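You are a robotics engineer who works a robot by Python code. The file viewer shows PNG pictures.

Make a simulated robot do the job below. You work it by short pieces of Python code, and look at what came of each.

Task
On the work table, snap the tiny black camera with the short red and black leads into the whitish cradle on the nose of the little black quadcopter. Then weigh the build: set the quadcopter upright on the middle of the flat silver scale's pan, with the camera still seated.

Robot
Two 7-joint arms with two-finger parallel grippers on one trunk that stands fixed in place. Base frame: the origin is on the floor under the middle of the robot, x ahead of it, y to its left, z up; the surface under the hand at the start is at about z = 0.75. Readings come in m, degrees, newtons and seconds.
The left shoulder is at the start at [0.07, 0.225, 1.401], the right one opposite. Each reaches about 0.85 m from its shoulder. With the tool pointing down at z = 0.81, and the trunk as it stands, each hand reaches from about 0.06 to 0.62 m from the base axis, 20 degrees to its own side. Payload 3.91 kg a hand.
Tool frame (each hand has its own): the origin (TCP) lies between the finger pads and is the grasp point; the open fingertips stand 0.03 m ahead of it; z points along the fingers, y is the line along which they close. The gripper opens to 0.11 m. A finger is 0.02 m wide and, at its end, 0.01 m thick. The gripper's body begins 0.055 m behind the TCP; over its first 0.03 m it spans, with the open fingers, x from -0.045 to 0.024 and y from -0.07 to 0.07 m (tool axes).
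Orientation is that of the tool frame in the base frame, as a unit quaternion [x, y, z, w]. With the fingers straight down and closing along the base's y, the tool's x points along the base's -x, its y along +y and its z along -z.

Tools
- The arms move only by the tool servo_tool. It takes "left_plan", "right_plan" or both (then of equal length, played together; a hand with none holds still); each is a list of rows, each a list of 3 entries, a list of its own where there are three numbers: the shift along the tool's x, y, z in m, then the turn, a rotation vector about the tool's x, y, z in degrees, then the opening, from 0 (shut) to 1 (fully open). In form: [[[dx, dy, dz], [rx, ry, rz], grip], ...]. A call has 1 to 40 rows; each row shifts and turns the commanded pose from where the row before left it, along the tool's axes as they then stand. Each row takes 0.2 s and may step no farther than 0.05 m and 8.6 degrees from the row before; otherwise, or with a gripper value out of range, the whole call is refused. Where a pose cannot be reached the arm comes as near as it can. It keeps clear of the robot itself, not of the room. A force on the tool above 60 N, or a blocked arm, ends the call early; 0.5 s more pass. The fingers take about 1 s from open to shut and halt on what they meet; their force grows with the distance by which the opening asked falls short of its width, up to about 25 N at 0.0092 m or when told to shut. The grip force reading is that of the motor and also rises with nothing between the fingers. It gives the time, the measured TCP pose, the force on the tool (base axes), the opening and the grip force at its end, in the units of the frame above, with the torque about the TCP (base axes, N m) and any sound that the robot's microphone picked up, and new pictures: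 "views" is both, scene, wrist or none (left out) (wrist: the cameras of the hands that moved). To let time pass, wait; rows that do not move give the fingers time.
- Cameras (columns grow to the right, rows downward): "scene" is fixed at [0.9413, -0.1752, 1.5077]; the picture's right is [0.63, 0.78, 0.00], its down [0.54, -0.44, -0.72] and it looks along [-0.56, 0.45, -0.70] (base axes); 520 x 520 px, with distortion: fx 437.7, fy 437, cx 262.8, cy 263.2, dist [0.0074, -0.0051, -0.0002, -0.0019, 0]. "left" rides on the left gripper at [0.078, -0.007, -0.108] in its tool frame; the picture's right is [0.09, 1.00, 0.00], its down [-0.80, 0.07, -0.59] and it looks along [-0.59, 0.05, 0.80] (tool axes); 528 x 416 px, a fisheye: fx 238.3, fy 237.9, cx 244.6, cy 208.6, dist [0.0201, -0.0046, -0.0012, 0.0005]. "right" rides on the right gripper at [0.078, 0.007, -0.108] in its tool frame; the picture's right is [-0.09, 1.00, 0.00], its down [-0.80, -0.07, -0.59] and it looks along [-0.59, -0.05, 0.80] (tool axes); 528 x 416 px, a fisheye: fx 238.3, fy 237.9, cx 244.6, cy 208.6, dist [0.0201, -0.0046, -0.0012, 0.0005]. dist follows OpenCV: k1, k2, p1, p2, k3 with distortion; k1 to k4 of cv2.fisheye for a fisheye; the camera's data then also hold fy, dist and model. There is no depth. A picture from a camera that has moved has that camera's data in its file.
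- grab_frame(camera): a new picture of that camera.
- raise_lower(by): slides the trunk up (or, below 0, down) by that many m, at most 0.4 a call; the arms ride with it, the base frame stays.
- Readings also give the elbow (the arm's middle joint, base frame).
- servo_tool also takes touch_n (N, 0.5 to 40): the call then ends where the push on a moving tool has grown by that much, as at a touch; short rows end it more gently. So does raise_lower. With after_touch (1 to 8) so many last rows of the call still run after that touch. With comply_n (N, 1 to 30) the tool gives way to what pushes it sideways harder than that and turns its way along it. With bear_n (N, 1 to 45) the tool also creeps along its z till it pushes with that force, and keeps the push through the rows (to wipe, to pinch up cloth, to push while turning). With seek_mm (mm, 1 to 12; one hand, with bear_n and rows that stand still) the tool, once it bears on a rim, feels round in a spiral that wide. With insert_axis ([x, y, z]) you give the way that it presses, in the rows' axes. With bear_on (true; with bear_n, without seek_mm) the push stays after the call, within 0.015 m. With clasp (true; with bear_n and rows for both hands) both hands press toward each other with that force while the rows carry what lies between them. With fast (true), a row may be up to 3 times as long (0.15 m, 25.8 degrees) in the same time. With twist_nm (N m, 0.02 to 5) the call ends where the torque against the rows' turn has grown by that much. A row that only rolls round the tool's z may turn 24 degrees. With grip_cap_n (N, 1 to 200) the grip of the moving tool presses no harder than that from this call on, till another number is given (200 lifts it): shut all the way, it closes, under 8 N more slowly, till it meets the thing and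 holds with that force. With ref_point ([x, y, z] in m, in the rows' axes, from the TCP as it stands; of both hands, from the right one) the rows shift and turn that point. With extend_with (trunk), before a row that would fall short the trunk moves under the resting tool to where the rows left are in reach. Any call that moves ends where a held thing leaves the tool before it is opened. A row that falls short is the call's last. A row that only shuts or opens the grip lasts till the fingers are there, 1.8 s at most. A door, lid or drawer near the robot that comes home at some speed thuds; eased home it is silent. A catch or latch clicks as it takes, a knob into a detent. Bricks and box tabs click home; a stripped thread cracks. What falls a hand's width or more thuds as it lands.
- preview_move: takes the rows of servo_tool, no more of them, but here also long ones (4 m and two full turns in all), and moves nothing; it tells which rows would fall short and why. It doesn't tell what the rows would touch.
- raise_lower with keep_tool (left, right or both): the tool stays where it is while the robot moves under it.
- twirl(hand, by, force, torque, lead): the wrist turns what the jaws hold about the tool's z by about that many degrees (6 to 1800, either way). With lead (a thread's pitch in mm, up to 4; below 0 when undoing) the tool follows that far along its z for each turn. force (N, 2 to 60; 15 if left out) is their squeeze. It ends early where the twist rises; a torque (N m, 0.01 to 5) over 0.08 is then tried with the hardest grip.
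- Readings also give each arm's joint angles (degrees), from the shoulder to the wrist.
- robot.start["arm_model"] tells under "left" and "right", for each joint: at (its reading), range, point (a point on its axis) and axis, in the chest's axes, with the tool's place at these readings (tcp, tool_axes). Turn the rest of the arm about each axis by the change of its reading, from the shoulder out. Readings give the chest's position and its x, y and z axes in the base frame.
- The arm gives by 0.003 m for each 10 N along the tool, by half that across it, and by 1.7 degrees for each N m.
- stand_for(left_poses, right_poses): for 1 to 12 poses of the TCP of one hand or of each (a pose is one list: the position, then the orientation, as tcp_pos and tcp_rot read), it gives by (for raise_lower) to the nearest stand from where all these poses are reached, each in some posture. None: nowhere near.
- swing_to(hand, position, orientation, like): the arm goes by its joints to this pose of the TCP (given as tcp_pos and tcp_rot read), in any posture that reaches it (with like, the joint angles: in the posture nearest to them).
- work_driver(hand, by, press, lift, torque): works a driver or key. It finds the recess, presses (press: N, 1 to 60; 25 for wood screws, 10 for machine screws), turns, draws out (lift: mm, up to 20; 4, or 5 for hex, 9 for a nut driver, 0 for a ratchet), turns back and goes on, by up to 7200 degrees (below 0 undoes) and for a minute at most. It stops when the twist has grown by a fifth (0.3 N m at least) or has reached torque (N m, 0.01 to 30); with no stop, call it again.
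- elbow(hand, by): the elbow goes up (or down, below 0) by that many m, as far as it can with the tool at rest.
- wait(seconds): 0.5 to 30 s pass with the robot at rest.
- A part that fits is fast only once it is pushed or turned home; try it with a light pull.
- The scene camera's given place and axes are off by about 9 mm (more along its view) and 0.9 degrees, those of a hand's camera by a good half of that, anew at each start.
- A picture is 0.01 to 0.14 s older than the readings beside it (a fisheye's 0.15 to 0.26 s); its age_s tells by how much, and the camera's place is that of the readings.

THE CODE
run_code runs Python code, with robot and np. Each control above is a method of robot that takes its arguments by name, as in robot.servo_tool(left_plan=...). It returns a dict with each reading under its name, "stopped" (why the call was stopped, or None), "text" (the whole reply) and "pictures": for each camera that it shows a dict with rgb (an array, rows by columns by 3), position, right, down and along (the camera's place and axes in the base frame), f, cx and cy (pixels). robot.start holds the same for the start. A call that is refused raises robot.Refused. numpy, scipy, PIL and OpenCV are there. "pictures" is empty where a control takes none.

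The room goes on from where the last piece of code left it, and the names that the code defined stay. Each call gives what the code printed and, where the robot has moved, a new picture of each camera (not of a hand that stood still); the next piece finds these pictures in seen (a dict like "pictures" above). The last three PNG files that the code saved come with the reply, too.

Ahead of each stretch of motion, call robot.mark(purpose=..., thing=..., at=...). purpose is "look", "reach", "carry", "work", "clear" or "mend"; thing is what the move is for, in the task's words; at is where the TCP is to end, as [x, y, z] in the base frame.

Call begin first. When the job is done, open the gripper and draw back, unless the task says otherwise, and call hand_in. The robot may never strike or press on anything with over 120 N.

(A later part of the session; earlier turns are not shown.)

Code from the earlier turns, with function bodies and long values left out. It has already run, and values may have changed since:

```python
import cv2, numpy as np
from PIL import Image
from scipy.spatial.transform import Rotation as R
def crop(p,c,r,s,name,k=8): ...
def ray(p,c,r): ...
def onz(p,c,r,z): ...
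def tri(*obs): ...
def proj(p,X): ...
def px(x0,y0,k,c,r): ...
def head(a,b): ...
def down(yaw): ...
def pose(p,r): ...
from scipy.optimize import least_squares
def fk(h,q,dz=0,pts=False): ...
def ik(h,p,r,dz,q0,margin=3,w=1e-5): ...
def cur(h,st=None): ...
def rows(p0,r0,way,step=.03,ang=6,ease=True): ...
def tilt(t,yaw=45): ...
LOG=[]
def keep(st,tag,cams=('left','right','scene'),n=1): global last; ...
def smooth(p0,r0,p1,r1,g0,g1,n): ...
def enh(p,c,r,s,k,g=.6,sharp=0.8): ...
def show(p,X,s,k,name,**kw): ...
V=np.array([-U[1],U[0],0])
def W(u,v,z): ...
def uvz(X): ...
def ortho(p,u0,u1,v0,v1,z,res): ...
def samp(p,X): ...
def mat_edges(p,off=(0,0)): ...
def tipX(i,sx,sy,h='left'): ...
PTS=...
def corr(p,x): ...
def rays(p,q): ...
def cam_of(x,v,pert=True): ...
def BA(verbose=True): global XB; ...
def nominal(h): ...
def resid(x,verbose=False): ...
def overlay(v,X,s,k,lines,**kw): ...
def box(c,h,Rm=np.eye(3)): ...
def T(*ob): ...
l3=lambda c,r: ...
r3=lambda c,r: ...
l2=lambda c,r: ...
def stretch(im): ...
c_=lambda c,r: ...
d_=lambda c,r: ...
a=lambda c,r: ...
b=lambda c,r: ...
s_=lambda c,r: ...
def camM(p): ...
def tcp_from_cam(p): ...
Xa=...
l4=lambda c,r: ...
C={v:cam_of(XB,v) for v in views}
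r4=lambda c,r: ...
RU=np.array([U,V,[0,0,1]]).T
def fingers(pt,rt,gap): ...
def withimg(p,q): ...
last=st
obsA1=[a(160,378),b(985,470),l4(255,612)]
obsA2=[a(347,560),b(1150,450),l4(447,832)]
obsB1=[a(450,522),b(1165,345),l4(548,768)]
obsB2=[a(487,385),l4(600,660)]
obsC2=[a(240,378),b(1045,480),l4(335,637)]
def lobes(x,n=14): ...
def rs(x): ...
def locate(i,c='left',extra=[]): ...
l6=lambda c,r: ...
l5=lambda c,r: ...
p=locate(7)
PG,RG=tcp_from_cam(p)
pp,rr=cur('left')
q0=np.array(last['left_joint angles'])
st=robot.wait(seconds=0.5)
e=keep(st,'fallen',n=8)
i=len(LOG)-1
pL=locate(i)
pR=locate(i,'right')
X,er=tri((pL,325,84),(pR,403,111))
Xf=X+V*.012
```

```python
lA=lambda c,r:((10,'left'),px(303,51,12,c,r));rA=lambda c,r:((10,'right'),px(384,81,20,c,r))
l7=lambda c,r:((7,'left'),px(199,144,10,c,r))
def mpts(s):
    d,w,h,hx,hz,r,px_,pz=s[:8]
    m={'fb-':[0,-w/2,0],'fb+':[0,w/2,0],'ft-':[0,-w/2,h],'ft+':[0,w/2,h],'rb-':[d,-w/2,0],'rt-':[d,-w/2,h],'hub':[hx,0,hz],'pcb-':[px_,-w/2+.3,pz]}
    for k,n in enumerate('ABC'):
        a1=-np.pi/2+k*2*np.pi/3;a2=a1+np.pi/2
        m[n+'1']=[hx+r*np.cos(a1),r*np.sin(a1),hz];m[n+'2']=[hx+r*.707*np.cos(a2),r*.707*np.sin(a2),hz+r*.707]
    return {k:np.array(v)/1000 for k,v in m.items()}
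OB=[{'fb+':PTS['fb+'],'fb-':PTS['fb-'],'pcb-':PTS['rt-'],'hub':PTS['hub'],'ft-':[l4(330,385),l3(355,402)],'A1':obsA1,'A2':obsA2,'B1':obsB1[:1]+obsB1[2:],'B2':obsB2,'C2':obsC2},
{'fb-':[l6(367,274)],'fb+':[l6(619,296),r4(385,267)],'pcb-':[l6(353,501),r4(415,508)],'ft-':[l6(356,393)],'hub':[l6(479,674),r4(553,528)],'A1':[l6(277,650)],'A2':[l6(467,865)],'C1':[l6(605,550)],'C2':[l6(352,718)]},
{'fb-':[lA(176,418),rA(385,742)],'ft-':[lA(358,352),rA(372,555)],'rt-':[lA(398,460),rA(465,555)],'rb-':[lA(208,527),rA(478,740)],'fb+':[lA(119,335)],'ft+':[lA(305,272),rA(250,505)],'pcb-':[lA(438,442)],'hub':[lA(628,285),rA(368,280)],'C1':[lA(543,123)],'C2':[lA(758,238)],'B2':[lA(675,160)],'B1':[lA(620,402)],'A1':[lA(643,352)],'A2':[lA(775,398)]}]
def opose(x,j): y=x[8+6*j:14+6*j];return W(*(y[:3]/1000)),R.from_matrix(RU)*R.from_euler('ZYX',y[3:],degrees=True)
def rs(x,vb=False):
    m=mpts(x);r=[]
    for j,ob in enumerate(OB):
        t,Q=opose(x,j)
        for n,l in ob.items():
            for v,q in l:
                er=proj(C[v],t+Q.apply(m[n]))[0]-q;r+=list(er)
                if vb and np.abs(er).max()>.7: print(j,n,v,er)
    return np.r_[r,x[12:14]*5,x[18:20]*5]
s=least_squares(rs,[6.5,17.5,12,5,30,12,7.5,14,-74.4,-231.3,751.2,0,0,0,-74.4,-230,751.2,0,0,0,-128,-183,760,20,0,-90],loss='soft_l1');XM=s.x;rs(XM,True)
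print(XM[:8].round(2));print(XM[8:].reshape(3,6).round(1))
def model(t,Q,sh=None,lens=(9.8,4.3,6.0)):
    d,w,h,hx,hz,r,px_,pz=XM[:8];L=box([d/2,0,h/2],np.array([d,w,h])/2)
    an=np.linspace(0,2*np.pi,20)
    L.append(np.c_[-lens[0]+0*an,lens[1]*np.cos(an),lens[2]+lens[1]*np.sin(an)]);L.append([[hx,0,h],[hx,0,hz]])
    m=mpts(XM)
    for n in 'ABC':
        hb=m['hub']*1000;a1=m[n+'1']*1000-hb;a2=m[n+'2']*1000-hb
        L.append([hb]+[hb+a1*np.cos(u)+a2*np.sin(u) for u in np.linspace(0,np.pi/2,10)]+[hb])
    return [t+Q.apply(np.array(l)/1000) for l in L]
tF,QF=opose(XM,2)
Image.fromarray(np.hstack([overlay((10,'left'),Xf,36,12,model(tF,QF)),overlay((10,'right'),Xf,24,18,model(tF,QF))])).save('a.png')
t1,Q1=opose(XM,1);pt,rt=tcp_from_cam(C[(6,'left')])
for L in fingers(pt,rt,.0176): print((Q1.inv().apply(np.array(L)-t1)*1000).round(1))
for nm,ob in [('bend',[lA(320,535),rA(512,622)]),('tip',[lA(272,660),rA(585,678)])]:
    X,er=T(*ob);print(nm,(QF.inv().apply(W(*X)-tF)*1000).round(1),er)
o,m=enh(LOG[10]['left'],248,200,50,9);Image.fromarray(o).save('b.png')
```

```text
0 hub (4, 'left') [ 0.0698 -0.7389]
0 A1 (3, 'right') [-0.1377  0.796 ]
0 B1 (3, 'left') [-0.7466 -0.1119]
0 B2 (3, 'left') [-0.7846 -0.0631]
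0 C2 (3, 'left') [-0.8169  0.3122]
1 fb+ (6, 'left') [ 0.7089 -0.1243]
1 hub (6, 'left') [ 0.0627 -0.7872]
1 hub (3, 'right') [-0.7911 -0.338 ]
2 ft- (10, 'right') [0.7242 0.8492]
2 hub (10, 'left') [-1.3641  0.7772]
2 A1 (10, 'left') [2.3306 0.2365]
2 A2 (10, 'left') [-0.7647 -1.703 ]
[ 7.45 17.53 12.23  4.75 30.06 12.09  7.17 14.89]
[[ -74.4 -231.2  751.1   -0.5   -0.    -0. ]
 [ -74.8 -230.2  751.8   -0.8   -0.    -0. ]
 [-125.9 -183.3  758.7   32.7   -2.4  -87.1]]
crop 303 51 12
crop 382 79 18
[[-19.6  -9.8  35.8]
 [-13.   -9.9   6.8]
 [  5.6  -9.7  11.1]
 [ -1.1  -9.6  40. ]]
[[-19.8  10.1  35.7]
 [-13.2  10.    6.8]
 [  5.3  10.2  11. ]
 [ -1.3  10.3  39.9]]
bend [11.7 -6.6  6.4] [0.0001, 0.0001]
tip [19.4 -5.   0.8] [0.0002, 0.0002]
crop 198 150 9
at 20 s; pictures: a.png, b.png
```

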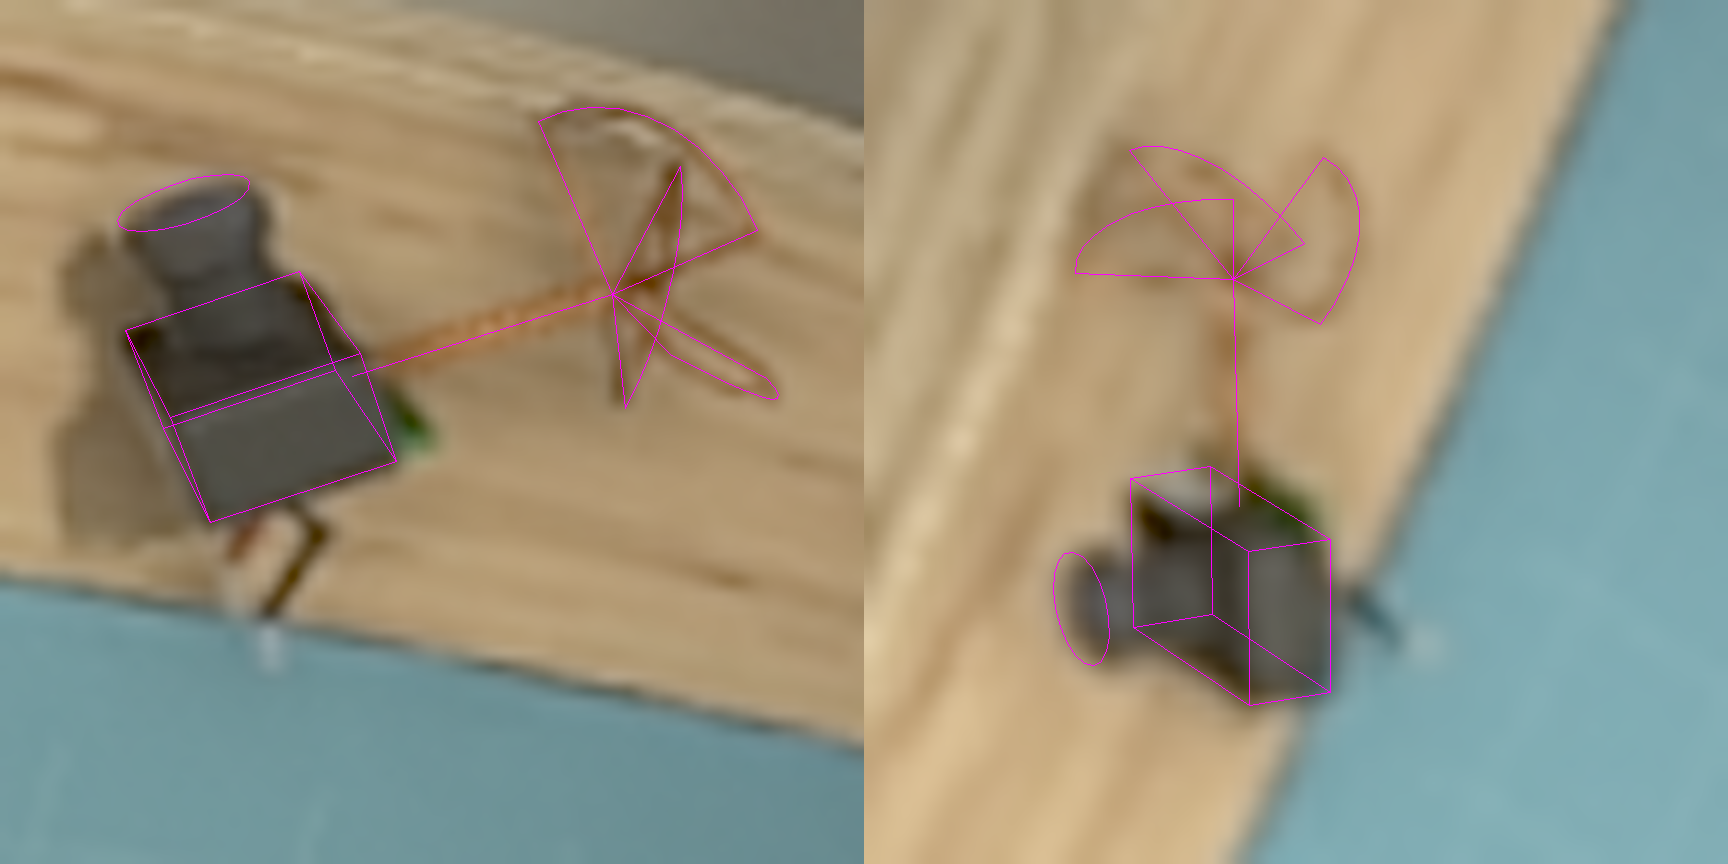

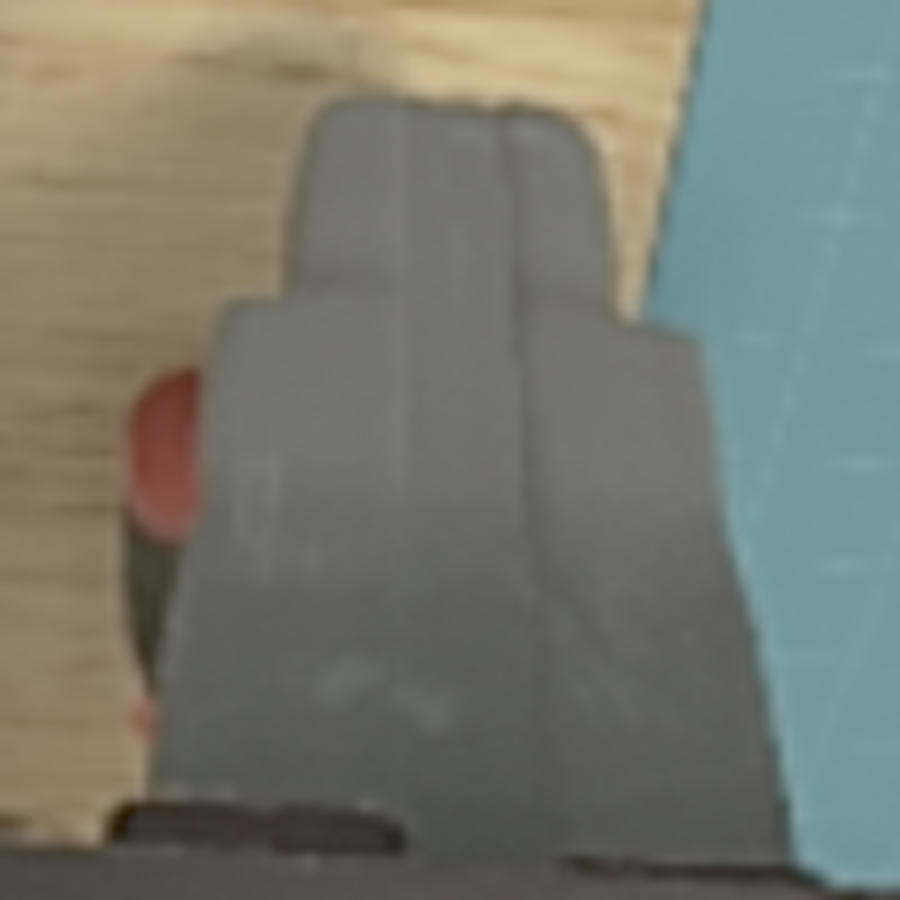

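```python
s2=np.sqrt(.5)
RTC=R.from_matrix(np.array([[0,s2,s2],[1,0,0],[0,s2,-s2]]).T)   # tool in camera-part frame
print(np.linalg.det(RTC.as_matrix()),np.cross([0,s2,s2],[1,0,0]))
def corner_tcp(t,Q,n=1.8,d=-9.4,back=0):
    tip=np.array([3.7,(n+d)*s2,(n-d)*s2])/1000;r=Q*RTC
    return t+Q.apply(tip)-r.apply([0,0,.030+back]),r
QF0=R.from_euler('ZYX',[77.7,0,-88],degrees=True);tF0=W(-.1259,-.1833,.7598)
pg,rg=corner_tcp(tF0,QF0);print(pg,rg.as_matrix())
q0=np.array(last['left_joint angles'])
qg,er=ik('left',pg,rg,-.06,q0,margin=6);print(qg.round(),er)
p0,r0=cur('left')
for uv in [(-.03,-.125),(-.05,-.11)]:
  for hd in [45,20,0,-20,-45]:
    Qs=R.from_euler('z',hd,degrees=True);ps,rs_=corner_tcp(W(*uv,.753),Qs)
    q,er=ik('left',ps,rs_,-.06,qg,margin=6)
    pl=rows(p0,r0,[(pg,rg,.2),(pg+[0,0,.03],rg,.2),(ps+[0,0,.03],rs_,.2),(ps,rs_,.2)],ang=8)
    print(uv,hd,q.round(),round(er,4),robot.preview_move(left_plan=pl)['text'][:200])
```

```text
0.9999999999999993 [ 0.      0.7071 -0.7071]
[0.4638 0.016  0.7874] [[-0.7146  0.213   0.6663]
 [ 0.1558  0.977  -0.1453]
 [-0.682  -0.     -0.7314]]
[  64.   13. -133.   82.   -3.  -51.  125.] 2.6329769880393972e-05
(-0.03, -0.125) 45 [  63.  -17. -141.   16.  -75.   24.   86.] 0.098 left hand would fall short: row 21, 22, 23, 24, 25 (row 21: the arm is stretched; short by 0.003 m and 2.0 degrees; no clear posture reaches the last pose from here; with extend_with the robot looks f
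(-0.03, -0.125) 20 [ 46. -17. -47.  10.  -2. -87. -31.] 0.0362 left hand would fall short: row 23, 24, 25, 26 (row 23: the arm would meet the robot's body; short by 0.006 m and 6.0 degrees; no clear posture reaches the last pose from here; with extend_with the ro
(-0.03, -0.125) 0 [ 43. -17. -60.  13.  -2. -84. -41.] 0.0124 left hand would fall short: row 25, 27 (row 25: the arm would meet the robot's body; short by 0.004 m and 5.0 degrees; the last pose is in reach with the trunk moved by -0.05 m; with extend_with the r
(-0.03, -0.125) -20 [ 47. -17. -83.  13. -48. -70.  -4.] 0.0 every row is in reach
(-0.03, -0.125) -45 [  62.  -15. -141.   45.  -66.  -32.   36.] 0.0 every row is in reach
(-0.05, -0.11) 45 [  63.  -17. -141.   18.  -76.   25.   88.] 0.0871 left hand would fall short: row 22, 23, 24, 25 (row 22: the arm is stretched; short by 0.006 m and 6.0 degrees; no clear posture reaches the last pose from here; with extend_with the robot looks for a
(-0.05, -0.11) 20 [ 44. -17. -48.  12.  -3. -90. -29.] 0.0248 left hand would fall short: row 24, 25, 26 (row 24: the arm would meet the robot's body; short by 0.006 m and 8.0 degrees; the last pose is in reach with the trunk moved by -0.1 m; with extend_with th
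(-0.05, -0.11) 0 [ 41. -17. -61.  15.  -3. -87. -38.] 0.0021 left hand would fall short: row 26 (row 26: the arm would meet the robot's body; short by 0.01 m and 0.0 degrees; the last pose is in reach with the trunk moved by -0.1 m; with extend_with the robot l
(-0.05, -0.11) -20 [ 48. -17. -89.  16. -61. -67.  11.] 0.0 every row is in reach
(-0.05, -0.11) -45 [  63.  -15. -141.   50.  -69.  -33.   42.] 0.0 every row is in reach
at 20 s; pictures: scene
```

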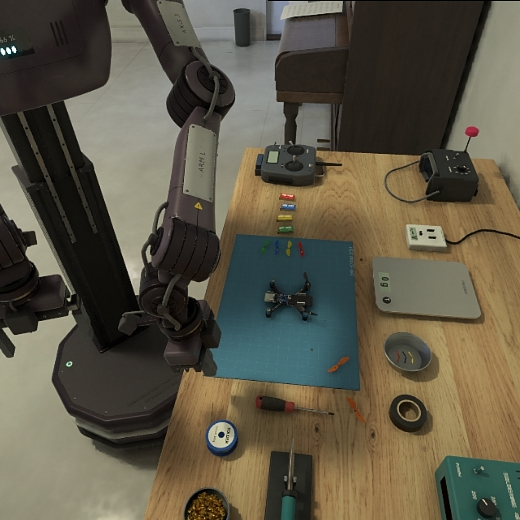

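```python
pre,rg=corner_tcp(tF0,QF0,back=.035)
pl=smooth(*cur('left'),pre,rg,.2,.2,12)
t=robot.preview_move(left_plan=pl)['text'];print(t)
if 'short' not in t:
    robot.mark(purpose='mend',thing='tiny black camera',at=list(map(float,pre)))
    st=robot.servo_tool(left_plan=pl,grip_cap_n=5);print(st['text'])
    e=keep(st,'precorner',n=8);i=len(LOG)-1;print(i)
    pL=locate(i);C[(i,'right')]=withimg(C[(10,'right')],e['right']);C[(i,'scene')]=withimg(C[(0,'scene')],e['scene'])
    pt,rt=tcp_from_cam(pL);print(pt,pre)
    L=model(tF0,QF0)
    Image.fromarray(np.hstack([overlay((i,'left'),Xf,32,12,[]),overlay((i,'left'),Xf,32,12,L)])).save('a.png')
    Image.fromarray(np.hstack([overlay((i,'scene'),Xf,24,16,[]),overlay((i,'right'),Xf,32,12,fingers(pt,rt,.022))])).save('b.png')
```

```text
every row is in reach
time: 23.6
left_tcp_pos: [0.4411, 0.0217, 0.8128]
left_tcp_rot: [0.098, 0.924, -0.04, 0.367]
left_contact_force: [-0.4, 0.0, -0.1]
left_wrist_torque: [0.0, 0.04, -0.01]
left_finger_gap: 0.0219
left_grip_force: 0.0
left_joint angles: [66.5, 16.5, -133.1, 91.6, -1.8, -57.4, 124.4]
left_elbow: [0.3314, 0.2961, 1.2134]
right_tcp_pos: [0.4006, -0.1902, 0.9359]
right_tcp_rot: [0.216, 0.976, 0.003, 0.001]
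right_contact_force: [-0.3, 1.0, -0.5]
right_wrist_torque: [-0.01, -0.03, -0.02]
right_finger_gap: 0.1101
right_grip_force: 0.1
right_joint angles: [-7.5, 4.5, -10.2, 114.6, 11.7, -106.4, 24.3]
right_elbow: [0.05, -0.245, 1.0414]
left joints allow a turn about the tool's z of: [330.0, -180.0]
trunk travel left (down, up): [-0.837, 0.103]
chest position: [0.0043, -0.0006, 1.3412]
chest axes: [[1.0, 0.0, -0.0031], [0.0, 1.0, 0.0002], [0.0031, -0.0002, 1.0]]
11
loc [ 0.0005  0.0002 -0.0002  0.0007  0.0004  0.0001] [15  2 34] 0.09489255281128947
[0.4403 0.0206 0.8145] [0.4405 0.0211 0.813 ]
crop 225 109 12
crop 225 109 12
crop 172 331 16
crop 374 71 12
at 24 s; pictures: scene, left, a.png, b.png
```

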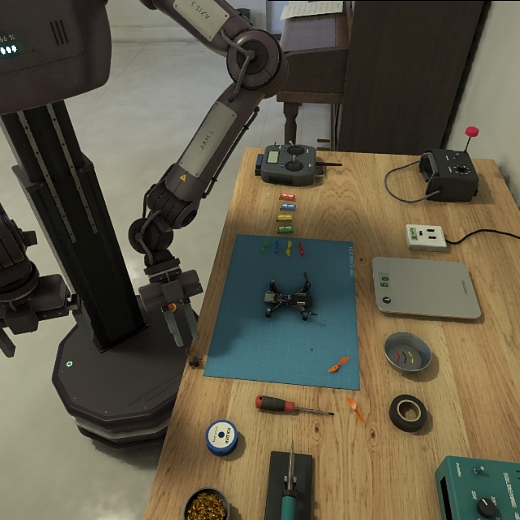

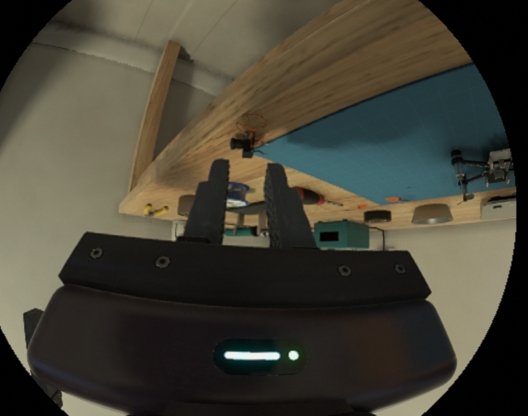

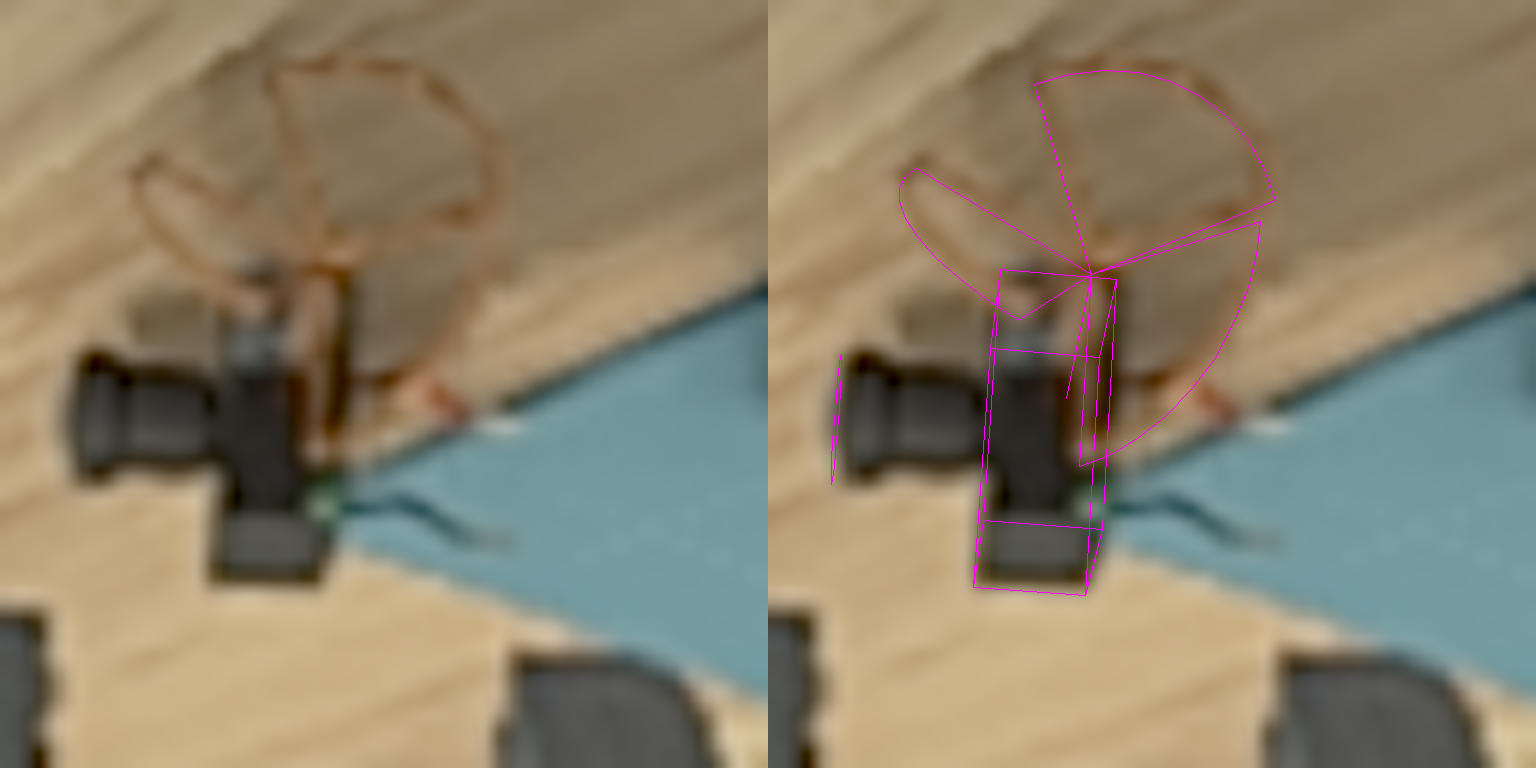

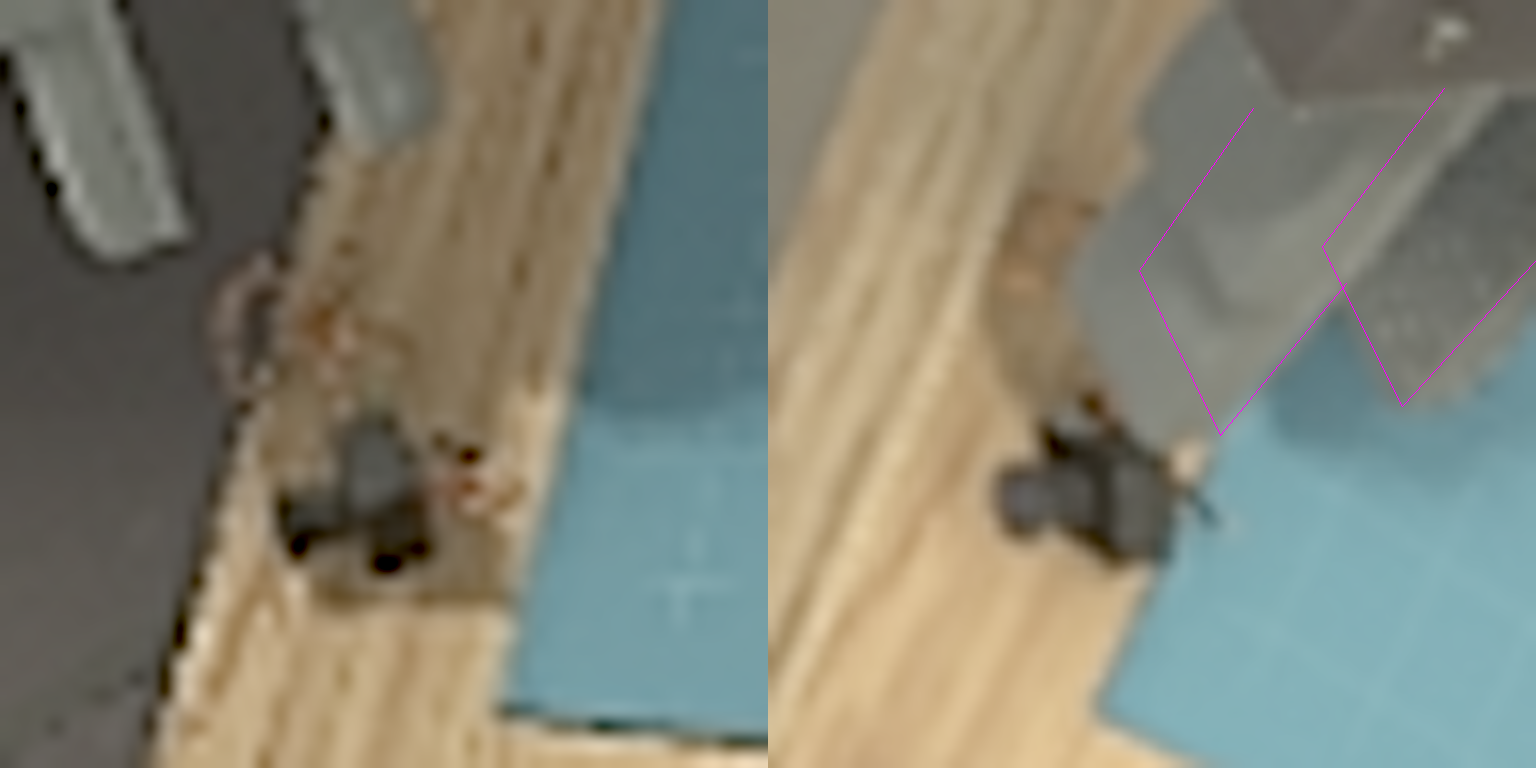

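```python
lB=lambda c,r:((11,'left'),px(225,109,12,c,r))
for k,v in {'fb-':lB(207,586),'rb-':lB(323,589),'ft-':lB(216,508),'pcb-':lB(338,520),'hub':lB(330,260),'C1':lB(150,160),'B2':lB(275,70),'B1':lB(510,185),'A2':lB(492,210),'A1':lB(322,455)}.items(): OB[2].setdefault(k,[]).append(v)
s=least_squares(rs,XM,loss='soft_l1');XM=s.x;print(XM[:8].round(2));print(XM[8:].reshape(3,6).round(1))
tF,QF=opose(XM,2)
for nm,ob in [('root',[lA(300,503),lB(345,510)]),('bend',[lA(320,535),rA(512,622),lB(408,502)]),('tip',[lA(272,660),rA(585,678),lB(497,542)]),('lens',[lA(188,205),lB(72,417)])]:
    X,er=T(*ob);print(nm,(QF.inv().apply(W(*X)-tF)*1000).round(1),er)
pg,rg=corner_tcp(tF,QF,n=1.6,d=-9.5)
pl=smooth(pt,rt,pg,rg,.2,.15,6)
t=robot.preview_move(left_plan=pl)['text'];print(t,np.sum([r[0] for r in pl],0),np.sum([r[1] for r in pl],0))
```

```text
[ 7.36 17.58 12.24  4.74 30.21 12.08  7.32 14.73]
[[ -74.4 -231.2  751.    -0.5   -0.    -0. ]
 [ -74.5 -230.2  751.5   -0.8   -0.    -0. ]
 [-125.9 -183.3  759.    32.4   -0.8  -88.1]]
root [ 8.9 -5.6  5.9] [0.0004, 0.0004]
bend [12.5 -4.8  6.2] [0.0004, 0.0005, 0.0002]
tip [19.4 -4.7  0.8] [0.0003, 0.0002, 0.0002]
lens [-9.8 -0.7  6.1] [0.0002, 0.0002]
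every row is in reach [0.0015 0.     0.0367] [-0.3709  0.3719  0.915 ]
at 24 s; pictures: scene
```

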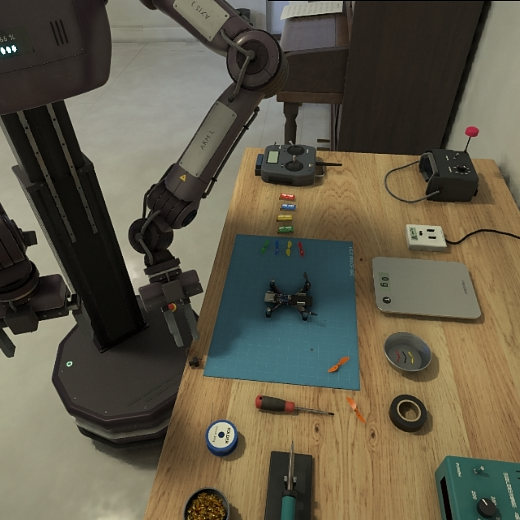

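```python
robot.mark(purpose='mend',thing='tiny black camera',at=list(map(float,pg)))
st=robot.servo_tool(left_plan=pl)
def brief(st): print({k:st.get(k) for k in ['time','stopped','left_tcp_pos','left_tcp_rot','left_contact_force','left_mean force','left_finger_gap','left_grip_force','left_joint angles']}); [print('>>',l) for l in st['text'].split('\n') if not l.startswith(('left_','right','time','chest','trunk','left joints'))]
brief(st)
e=keep(st,'atcorner',n=8);i=len(LOG)-1;print(i)
pL=locate(i);C[(i,'right')]=withimg(C[(10,'right')],e['right']);C[(i,'scene')]=withimg(C[(0,'scene')],e['scene'])
pt,rt=tcp_from_cam(pL);print(pt,pg,rg.inv().apply(pt-pg))
F=fingers(pt,rt,st['left_finger_gap']-.002);L=model(tF,QF)+F
Image.fromarray(np.hstack([overlay((i,'left'),Xf,38,10,[]),overlay((i,'left'),Xf,38,10,L)])).save('a.png')
Image.fromarray(np.vstack([np.hstack([overlay((i,'scene'),Xf,20,18,l),overlay((i,'right'),Xf,24,15,l)]) for l in ([],L)])).save('b.png')
```

```text
{'time': 25.4, 'stopped': None, 'left_tcp_pos': [0.4649, 0.0149, 0.7868], 'left_tcp_rot': [0.105, 0.925, -0.036, 0.364], 'left_contact_force': [-0.8, 1.1, 0.9], 'left_mean force': None, 'left_finger_gap': 0.0159, 'left_grip_force': 0.4, 'left_joint angles': [62.2, 14.6, -130.4, 82.2, -1.2, -52.2, 120.6]}
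12
loc [-0.0003  0.0012 -0.0001  0.     -0.0002  0.0006] [11  3 29] 0.11806616213837726
[0.4647 0.0151 0.7874] [0.4639 0.0157 0.7868] [-0.0011 -0.0004  0.0002]
crop 222 125 10
crop 222 125 10
crop 176 335 18
crop 382 79 15
crop 176 335 18
crop 382 79 15
at 25 s; pictures: scene, left, a.png, b.png
```

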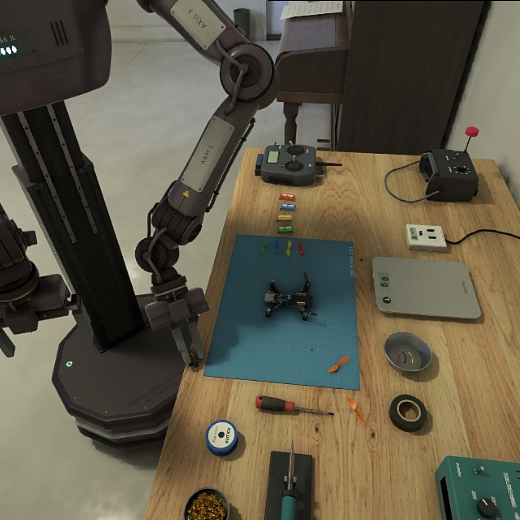

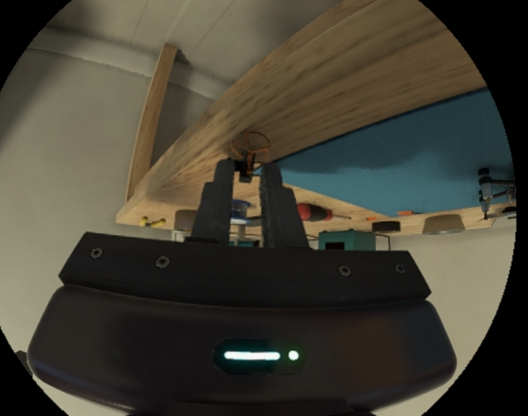

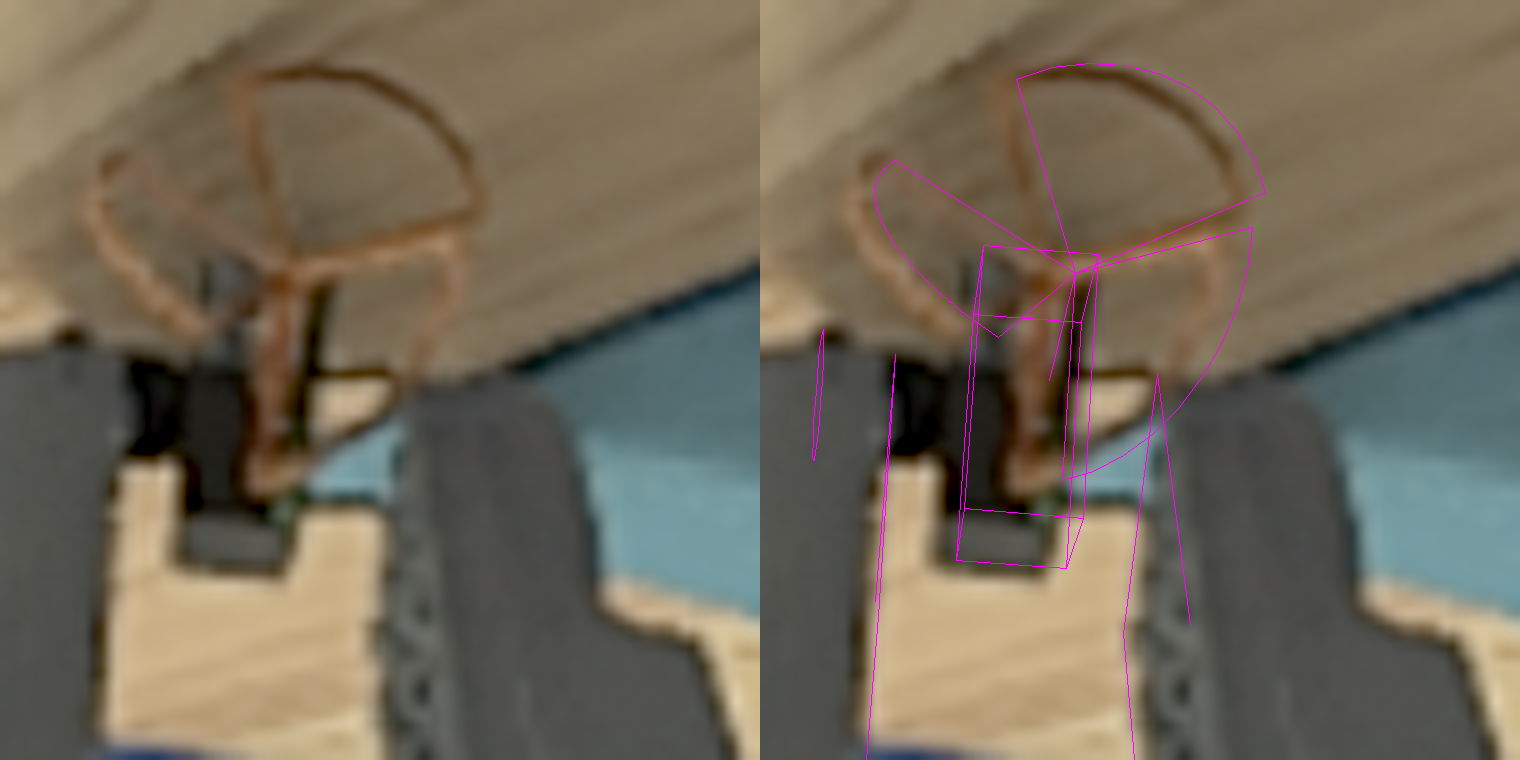

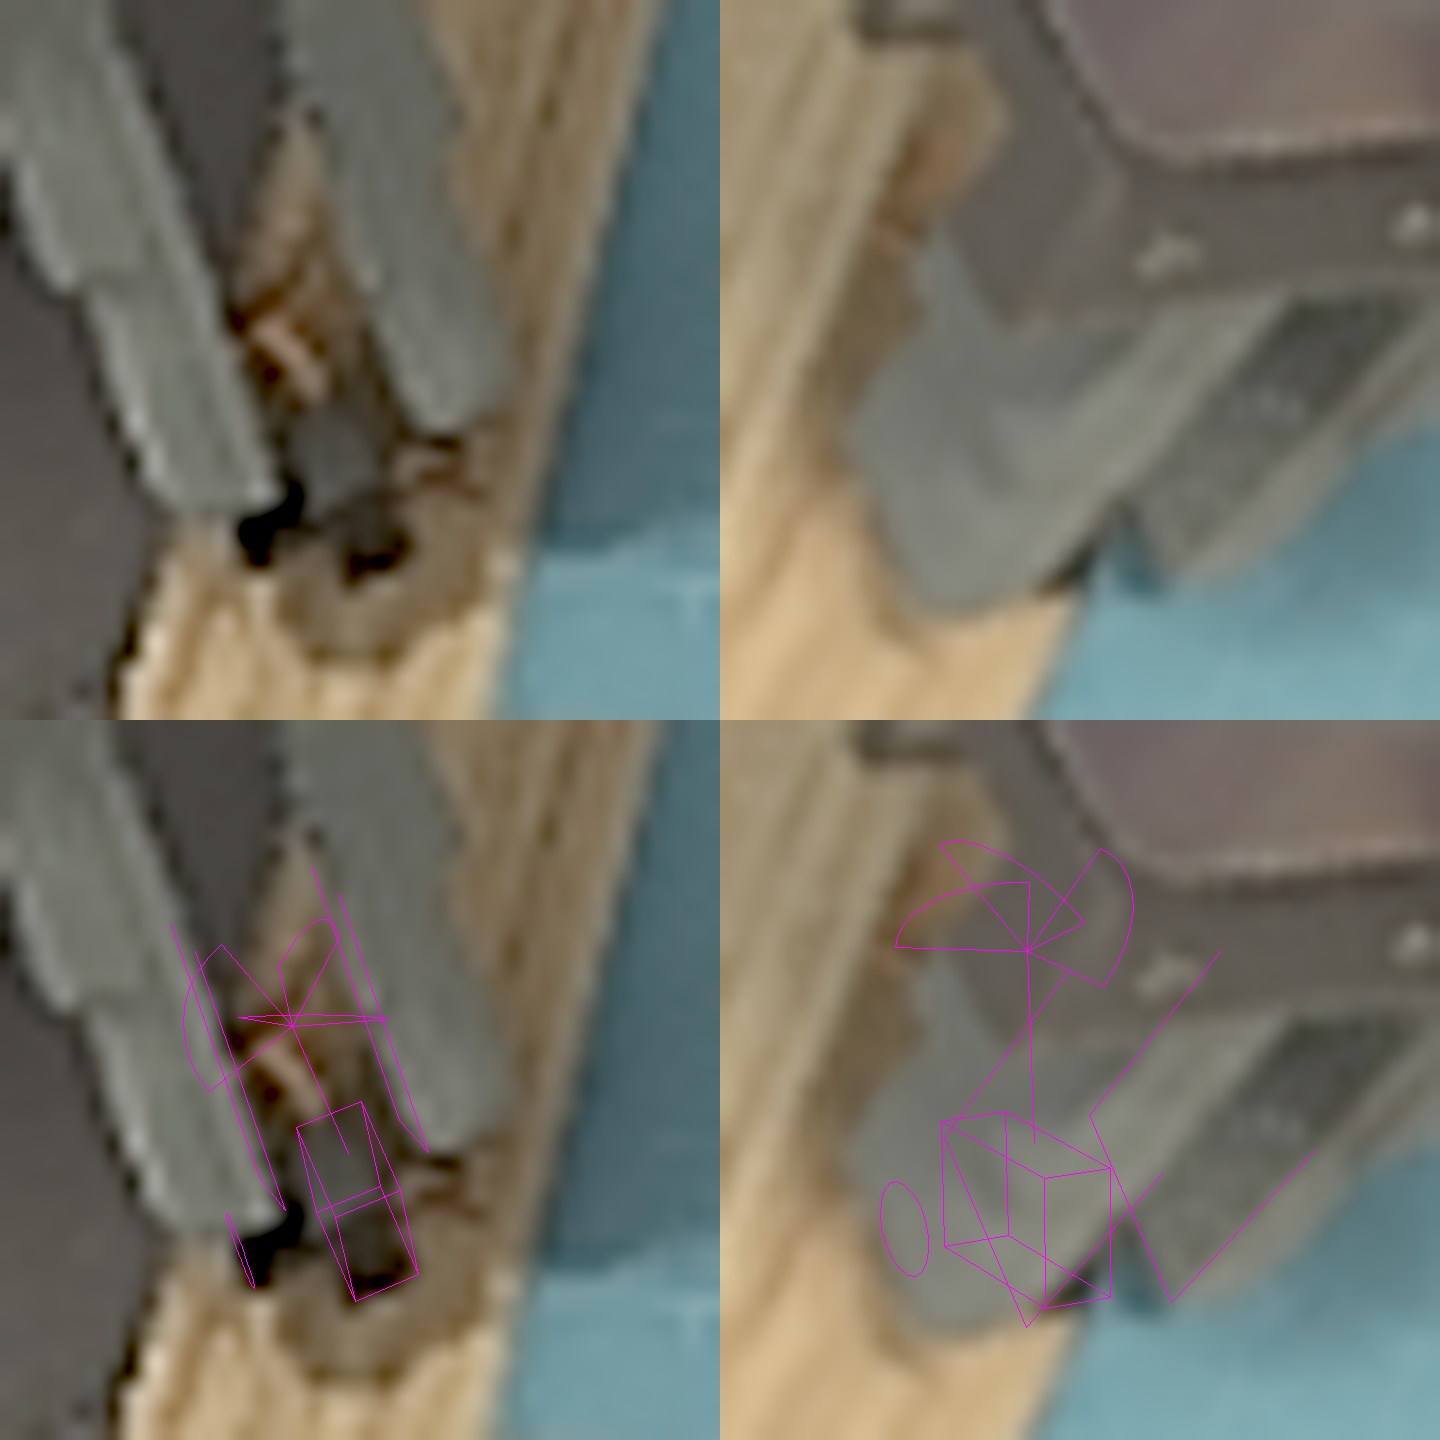

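```python
st=robot.servo_tool(left_plan=[[[0,-.0009,0],[0,0,0],.145],[[0,0,0],[0,0,0],0.],[[0,0,0],[0,0,0],0.]],grip_cap_n=5);brief(st)
e=keep(st,'cornergrip',n=8);i=len(LOG)-1;print(i)
pL=locate(i);C[(i,'right')]=withimg(C[(10,'right')],e['right']);C[(i,'scene')]=withimg(C[(0,'scene')],e['scene'])
Image.fromarray(np.hstack([enh(e['left'],250,163,38,10)[0],overlay((i,'scene'),Xf,19,20,[])])).save('a.png')
```

```text
{'time': 27.0, 'stopped': None, 'left_tcp_pos': [0.4656, 0.0148, 0.7867], 'left_tcp_rot': [0.104, 0.925, -0.034, 0.364], 'left_contact_force': [1.2, 0.1, 1.9], 'left_mean force': [0.26, 0.28, 0.7], 'left_finger_gap': 0.0073, 'left_grip_force': 16.4, 'left_joint angles': [62.0, 14.6, -130.0, 82.1, -1.4, -52.3, 120.5]}
13
loc [ 0.0008 -0.0003 -0.      0.001   0.0004 -0.0005] [ 9  0 32] 0.10829344481309156
crop 212 125 10
crop 177 336 20
at 27 s; pictures: scene, left, a.png
```

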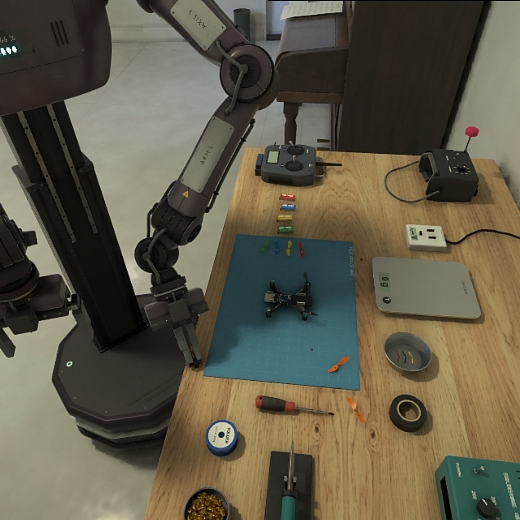

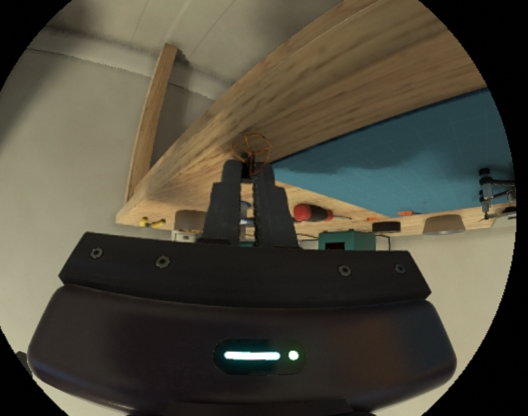

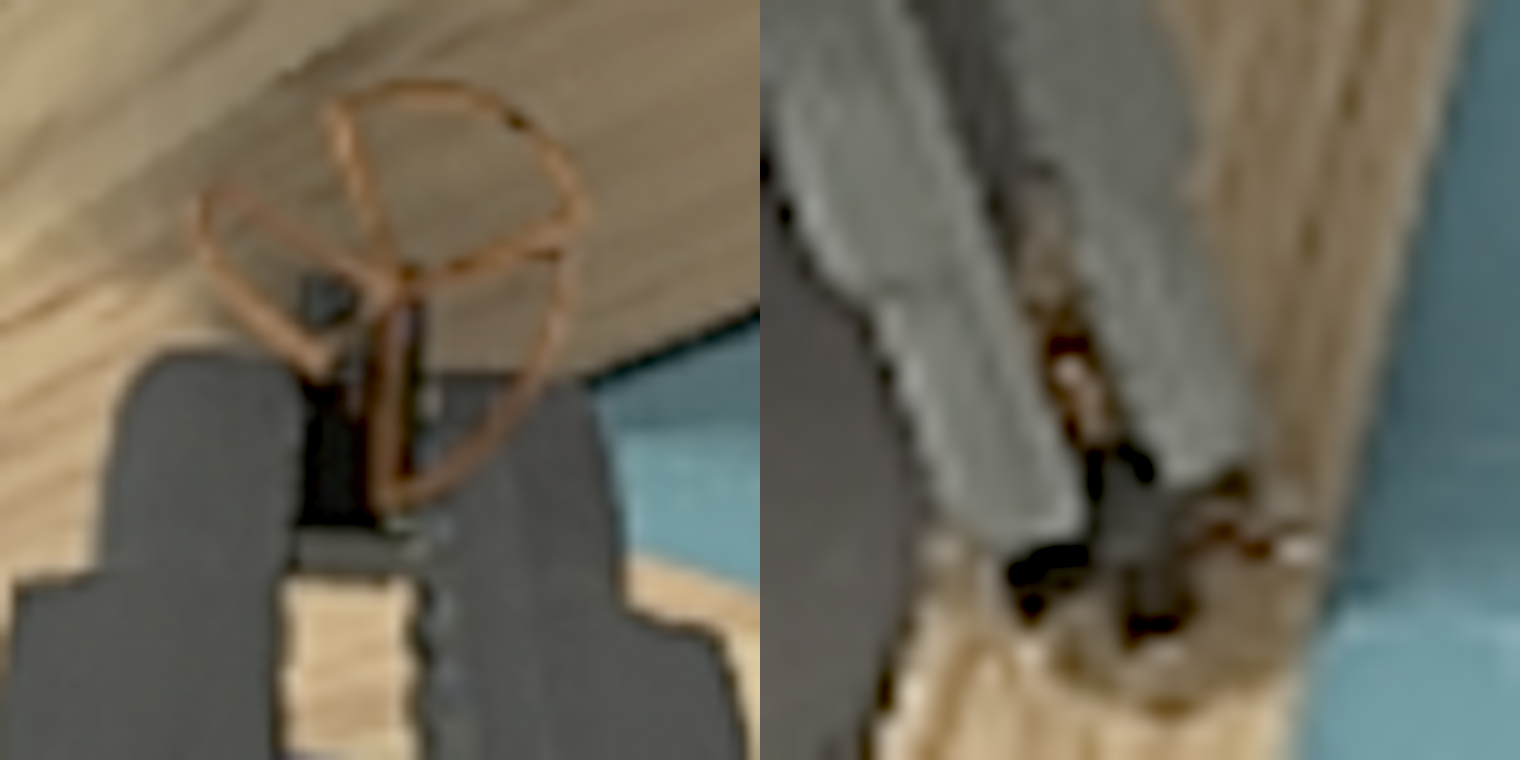

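```python
st=robot.wait(seconds=0.6);brief(st)
e=keep(st,'cornergrip2',n=8);i=len(LOG)-1;print(i)
Image.fromarray(np.hstack([enh(LOG[-2]['left'],250,163,38,10)[0],enh(e['left'],250,163,38,10)[0]])).save('a.png')
```

```text
{'time': 27.6, 'stopped': None, 'left_tcp_pos': [0.4654, 0.0148, 0.7867], 'left_tcp_rot': [0.104, 0.924, -0.035, 0.365], 'left_contact_force': [1.8, 0.7, 2.6], 'left_mean force': [1.48, 0.14, 1.88], 'left_finger_gap': 0.0073, 'left_grip_force': 16.0, 'left_joint angles': [62.0, 14.5, -130.1, 82.1, -1.4, -52.4, 120.5]}
14
crop 212 125 10
crop 212 125 10
at 28 s; pictures: scene, a.png
```

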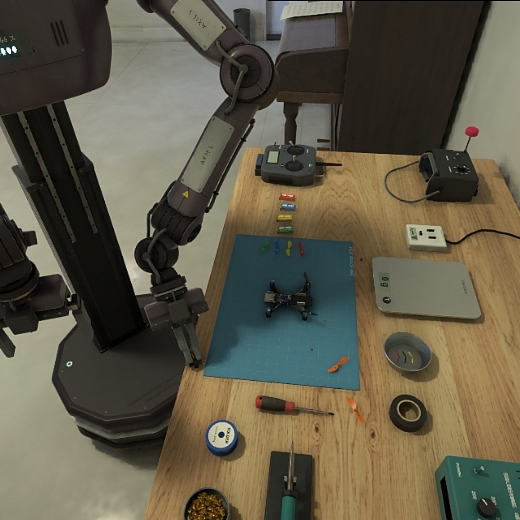

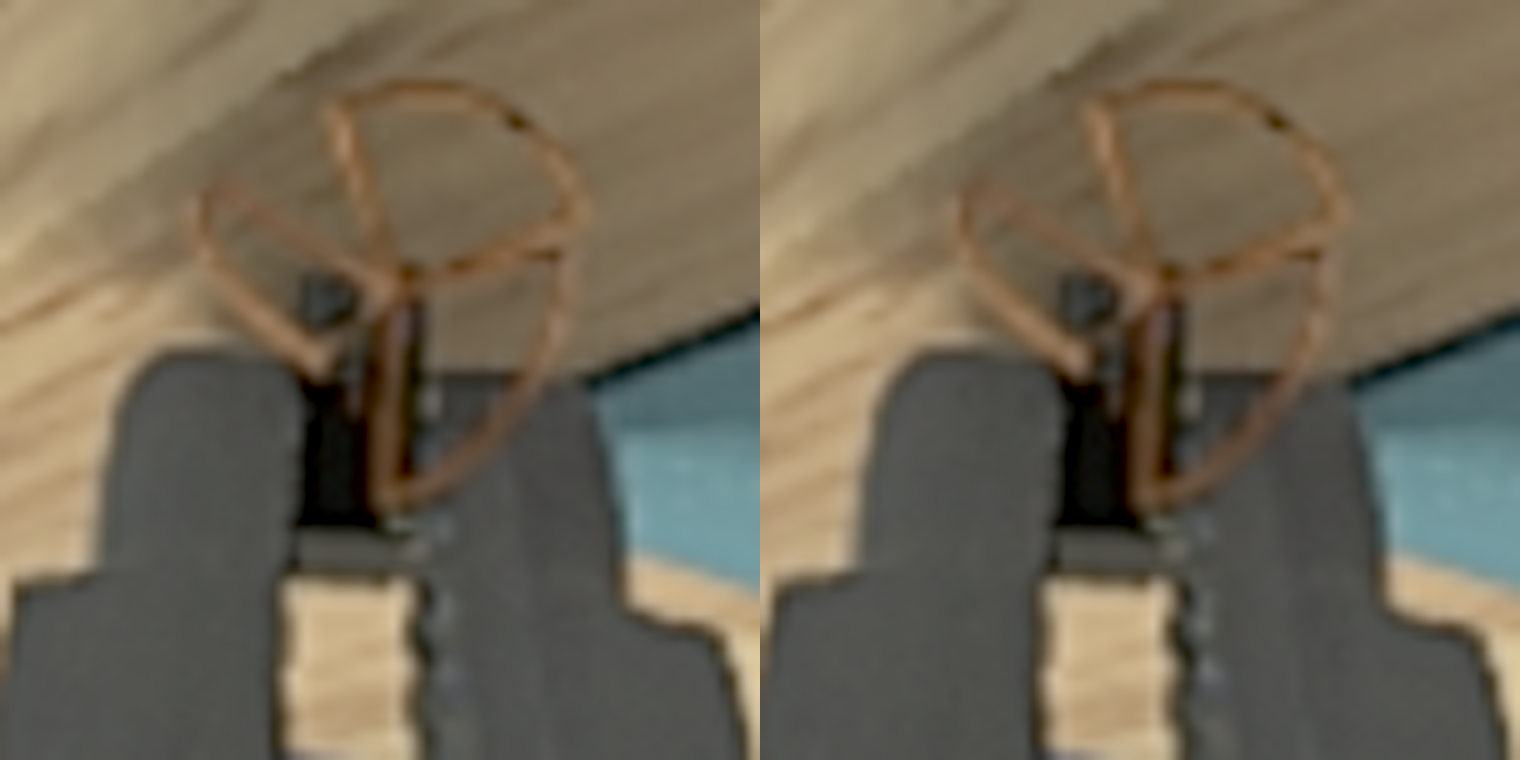

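```python
G=.043
st=robot.servo_tool(left_plan=[[[0,0,0],[0,0,0],G]]*3,grip_cap_n=200);brief(st)
e=keep(st,'cornergrip3',n=8);i=len(LOG)-1;print(i)
Image.fromarray(np.hstack([enh(LOG[-2]['left'],250,163,38,10)[0],enh(e['left'],250,163,38,10)[0]])).save('a.png')
```

```text
{'time': 28.4, 'stopped': None, 'left_tcp_pos': [0.4652, 0.0148, 0.7867], 'left_tcp_rot': [0.104, 0.924, -0.035, 0.365], 'left_contact_force': [1.5, 0.2, 2.0], 'left_mean force': [1.57, 0.21, 2.35], 'left_finger_gap': 0.0073, 'left_grip_force': 16.1, 'left_joint angles': [62.0, 14.5, -130.1, 82.1, -1.3, -52.4, 120.5]}
15
crop 212 125 10
crop 212 125 10
at 28 s; pictures: scene, a.png
```

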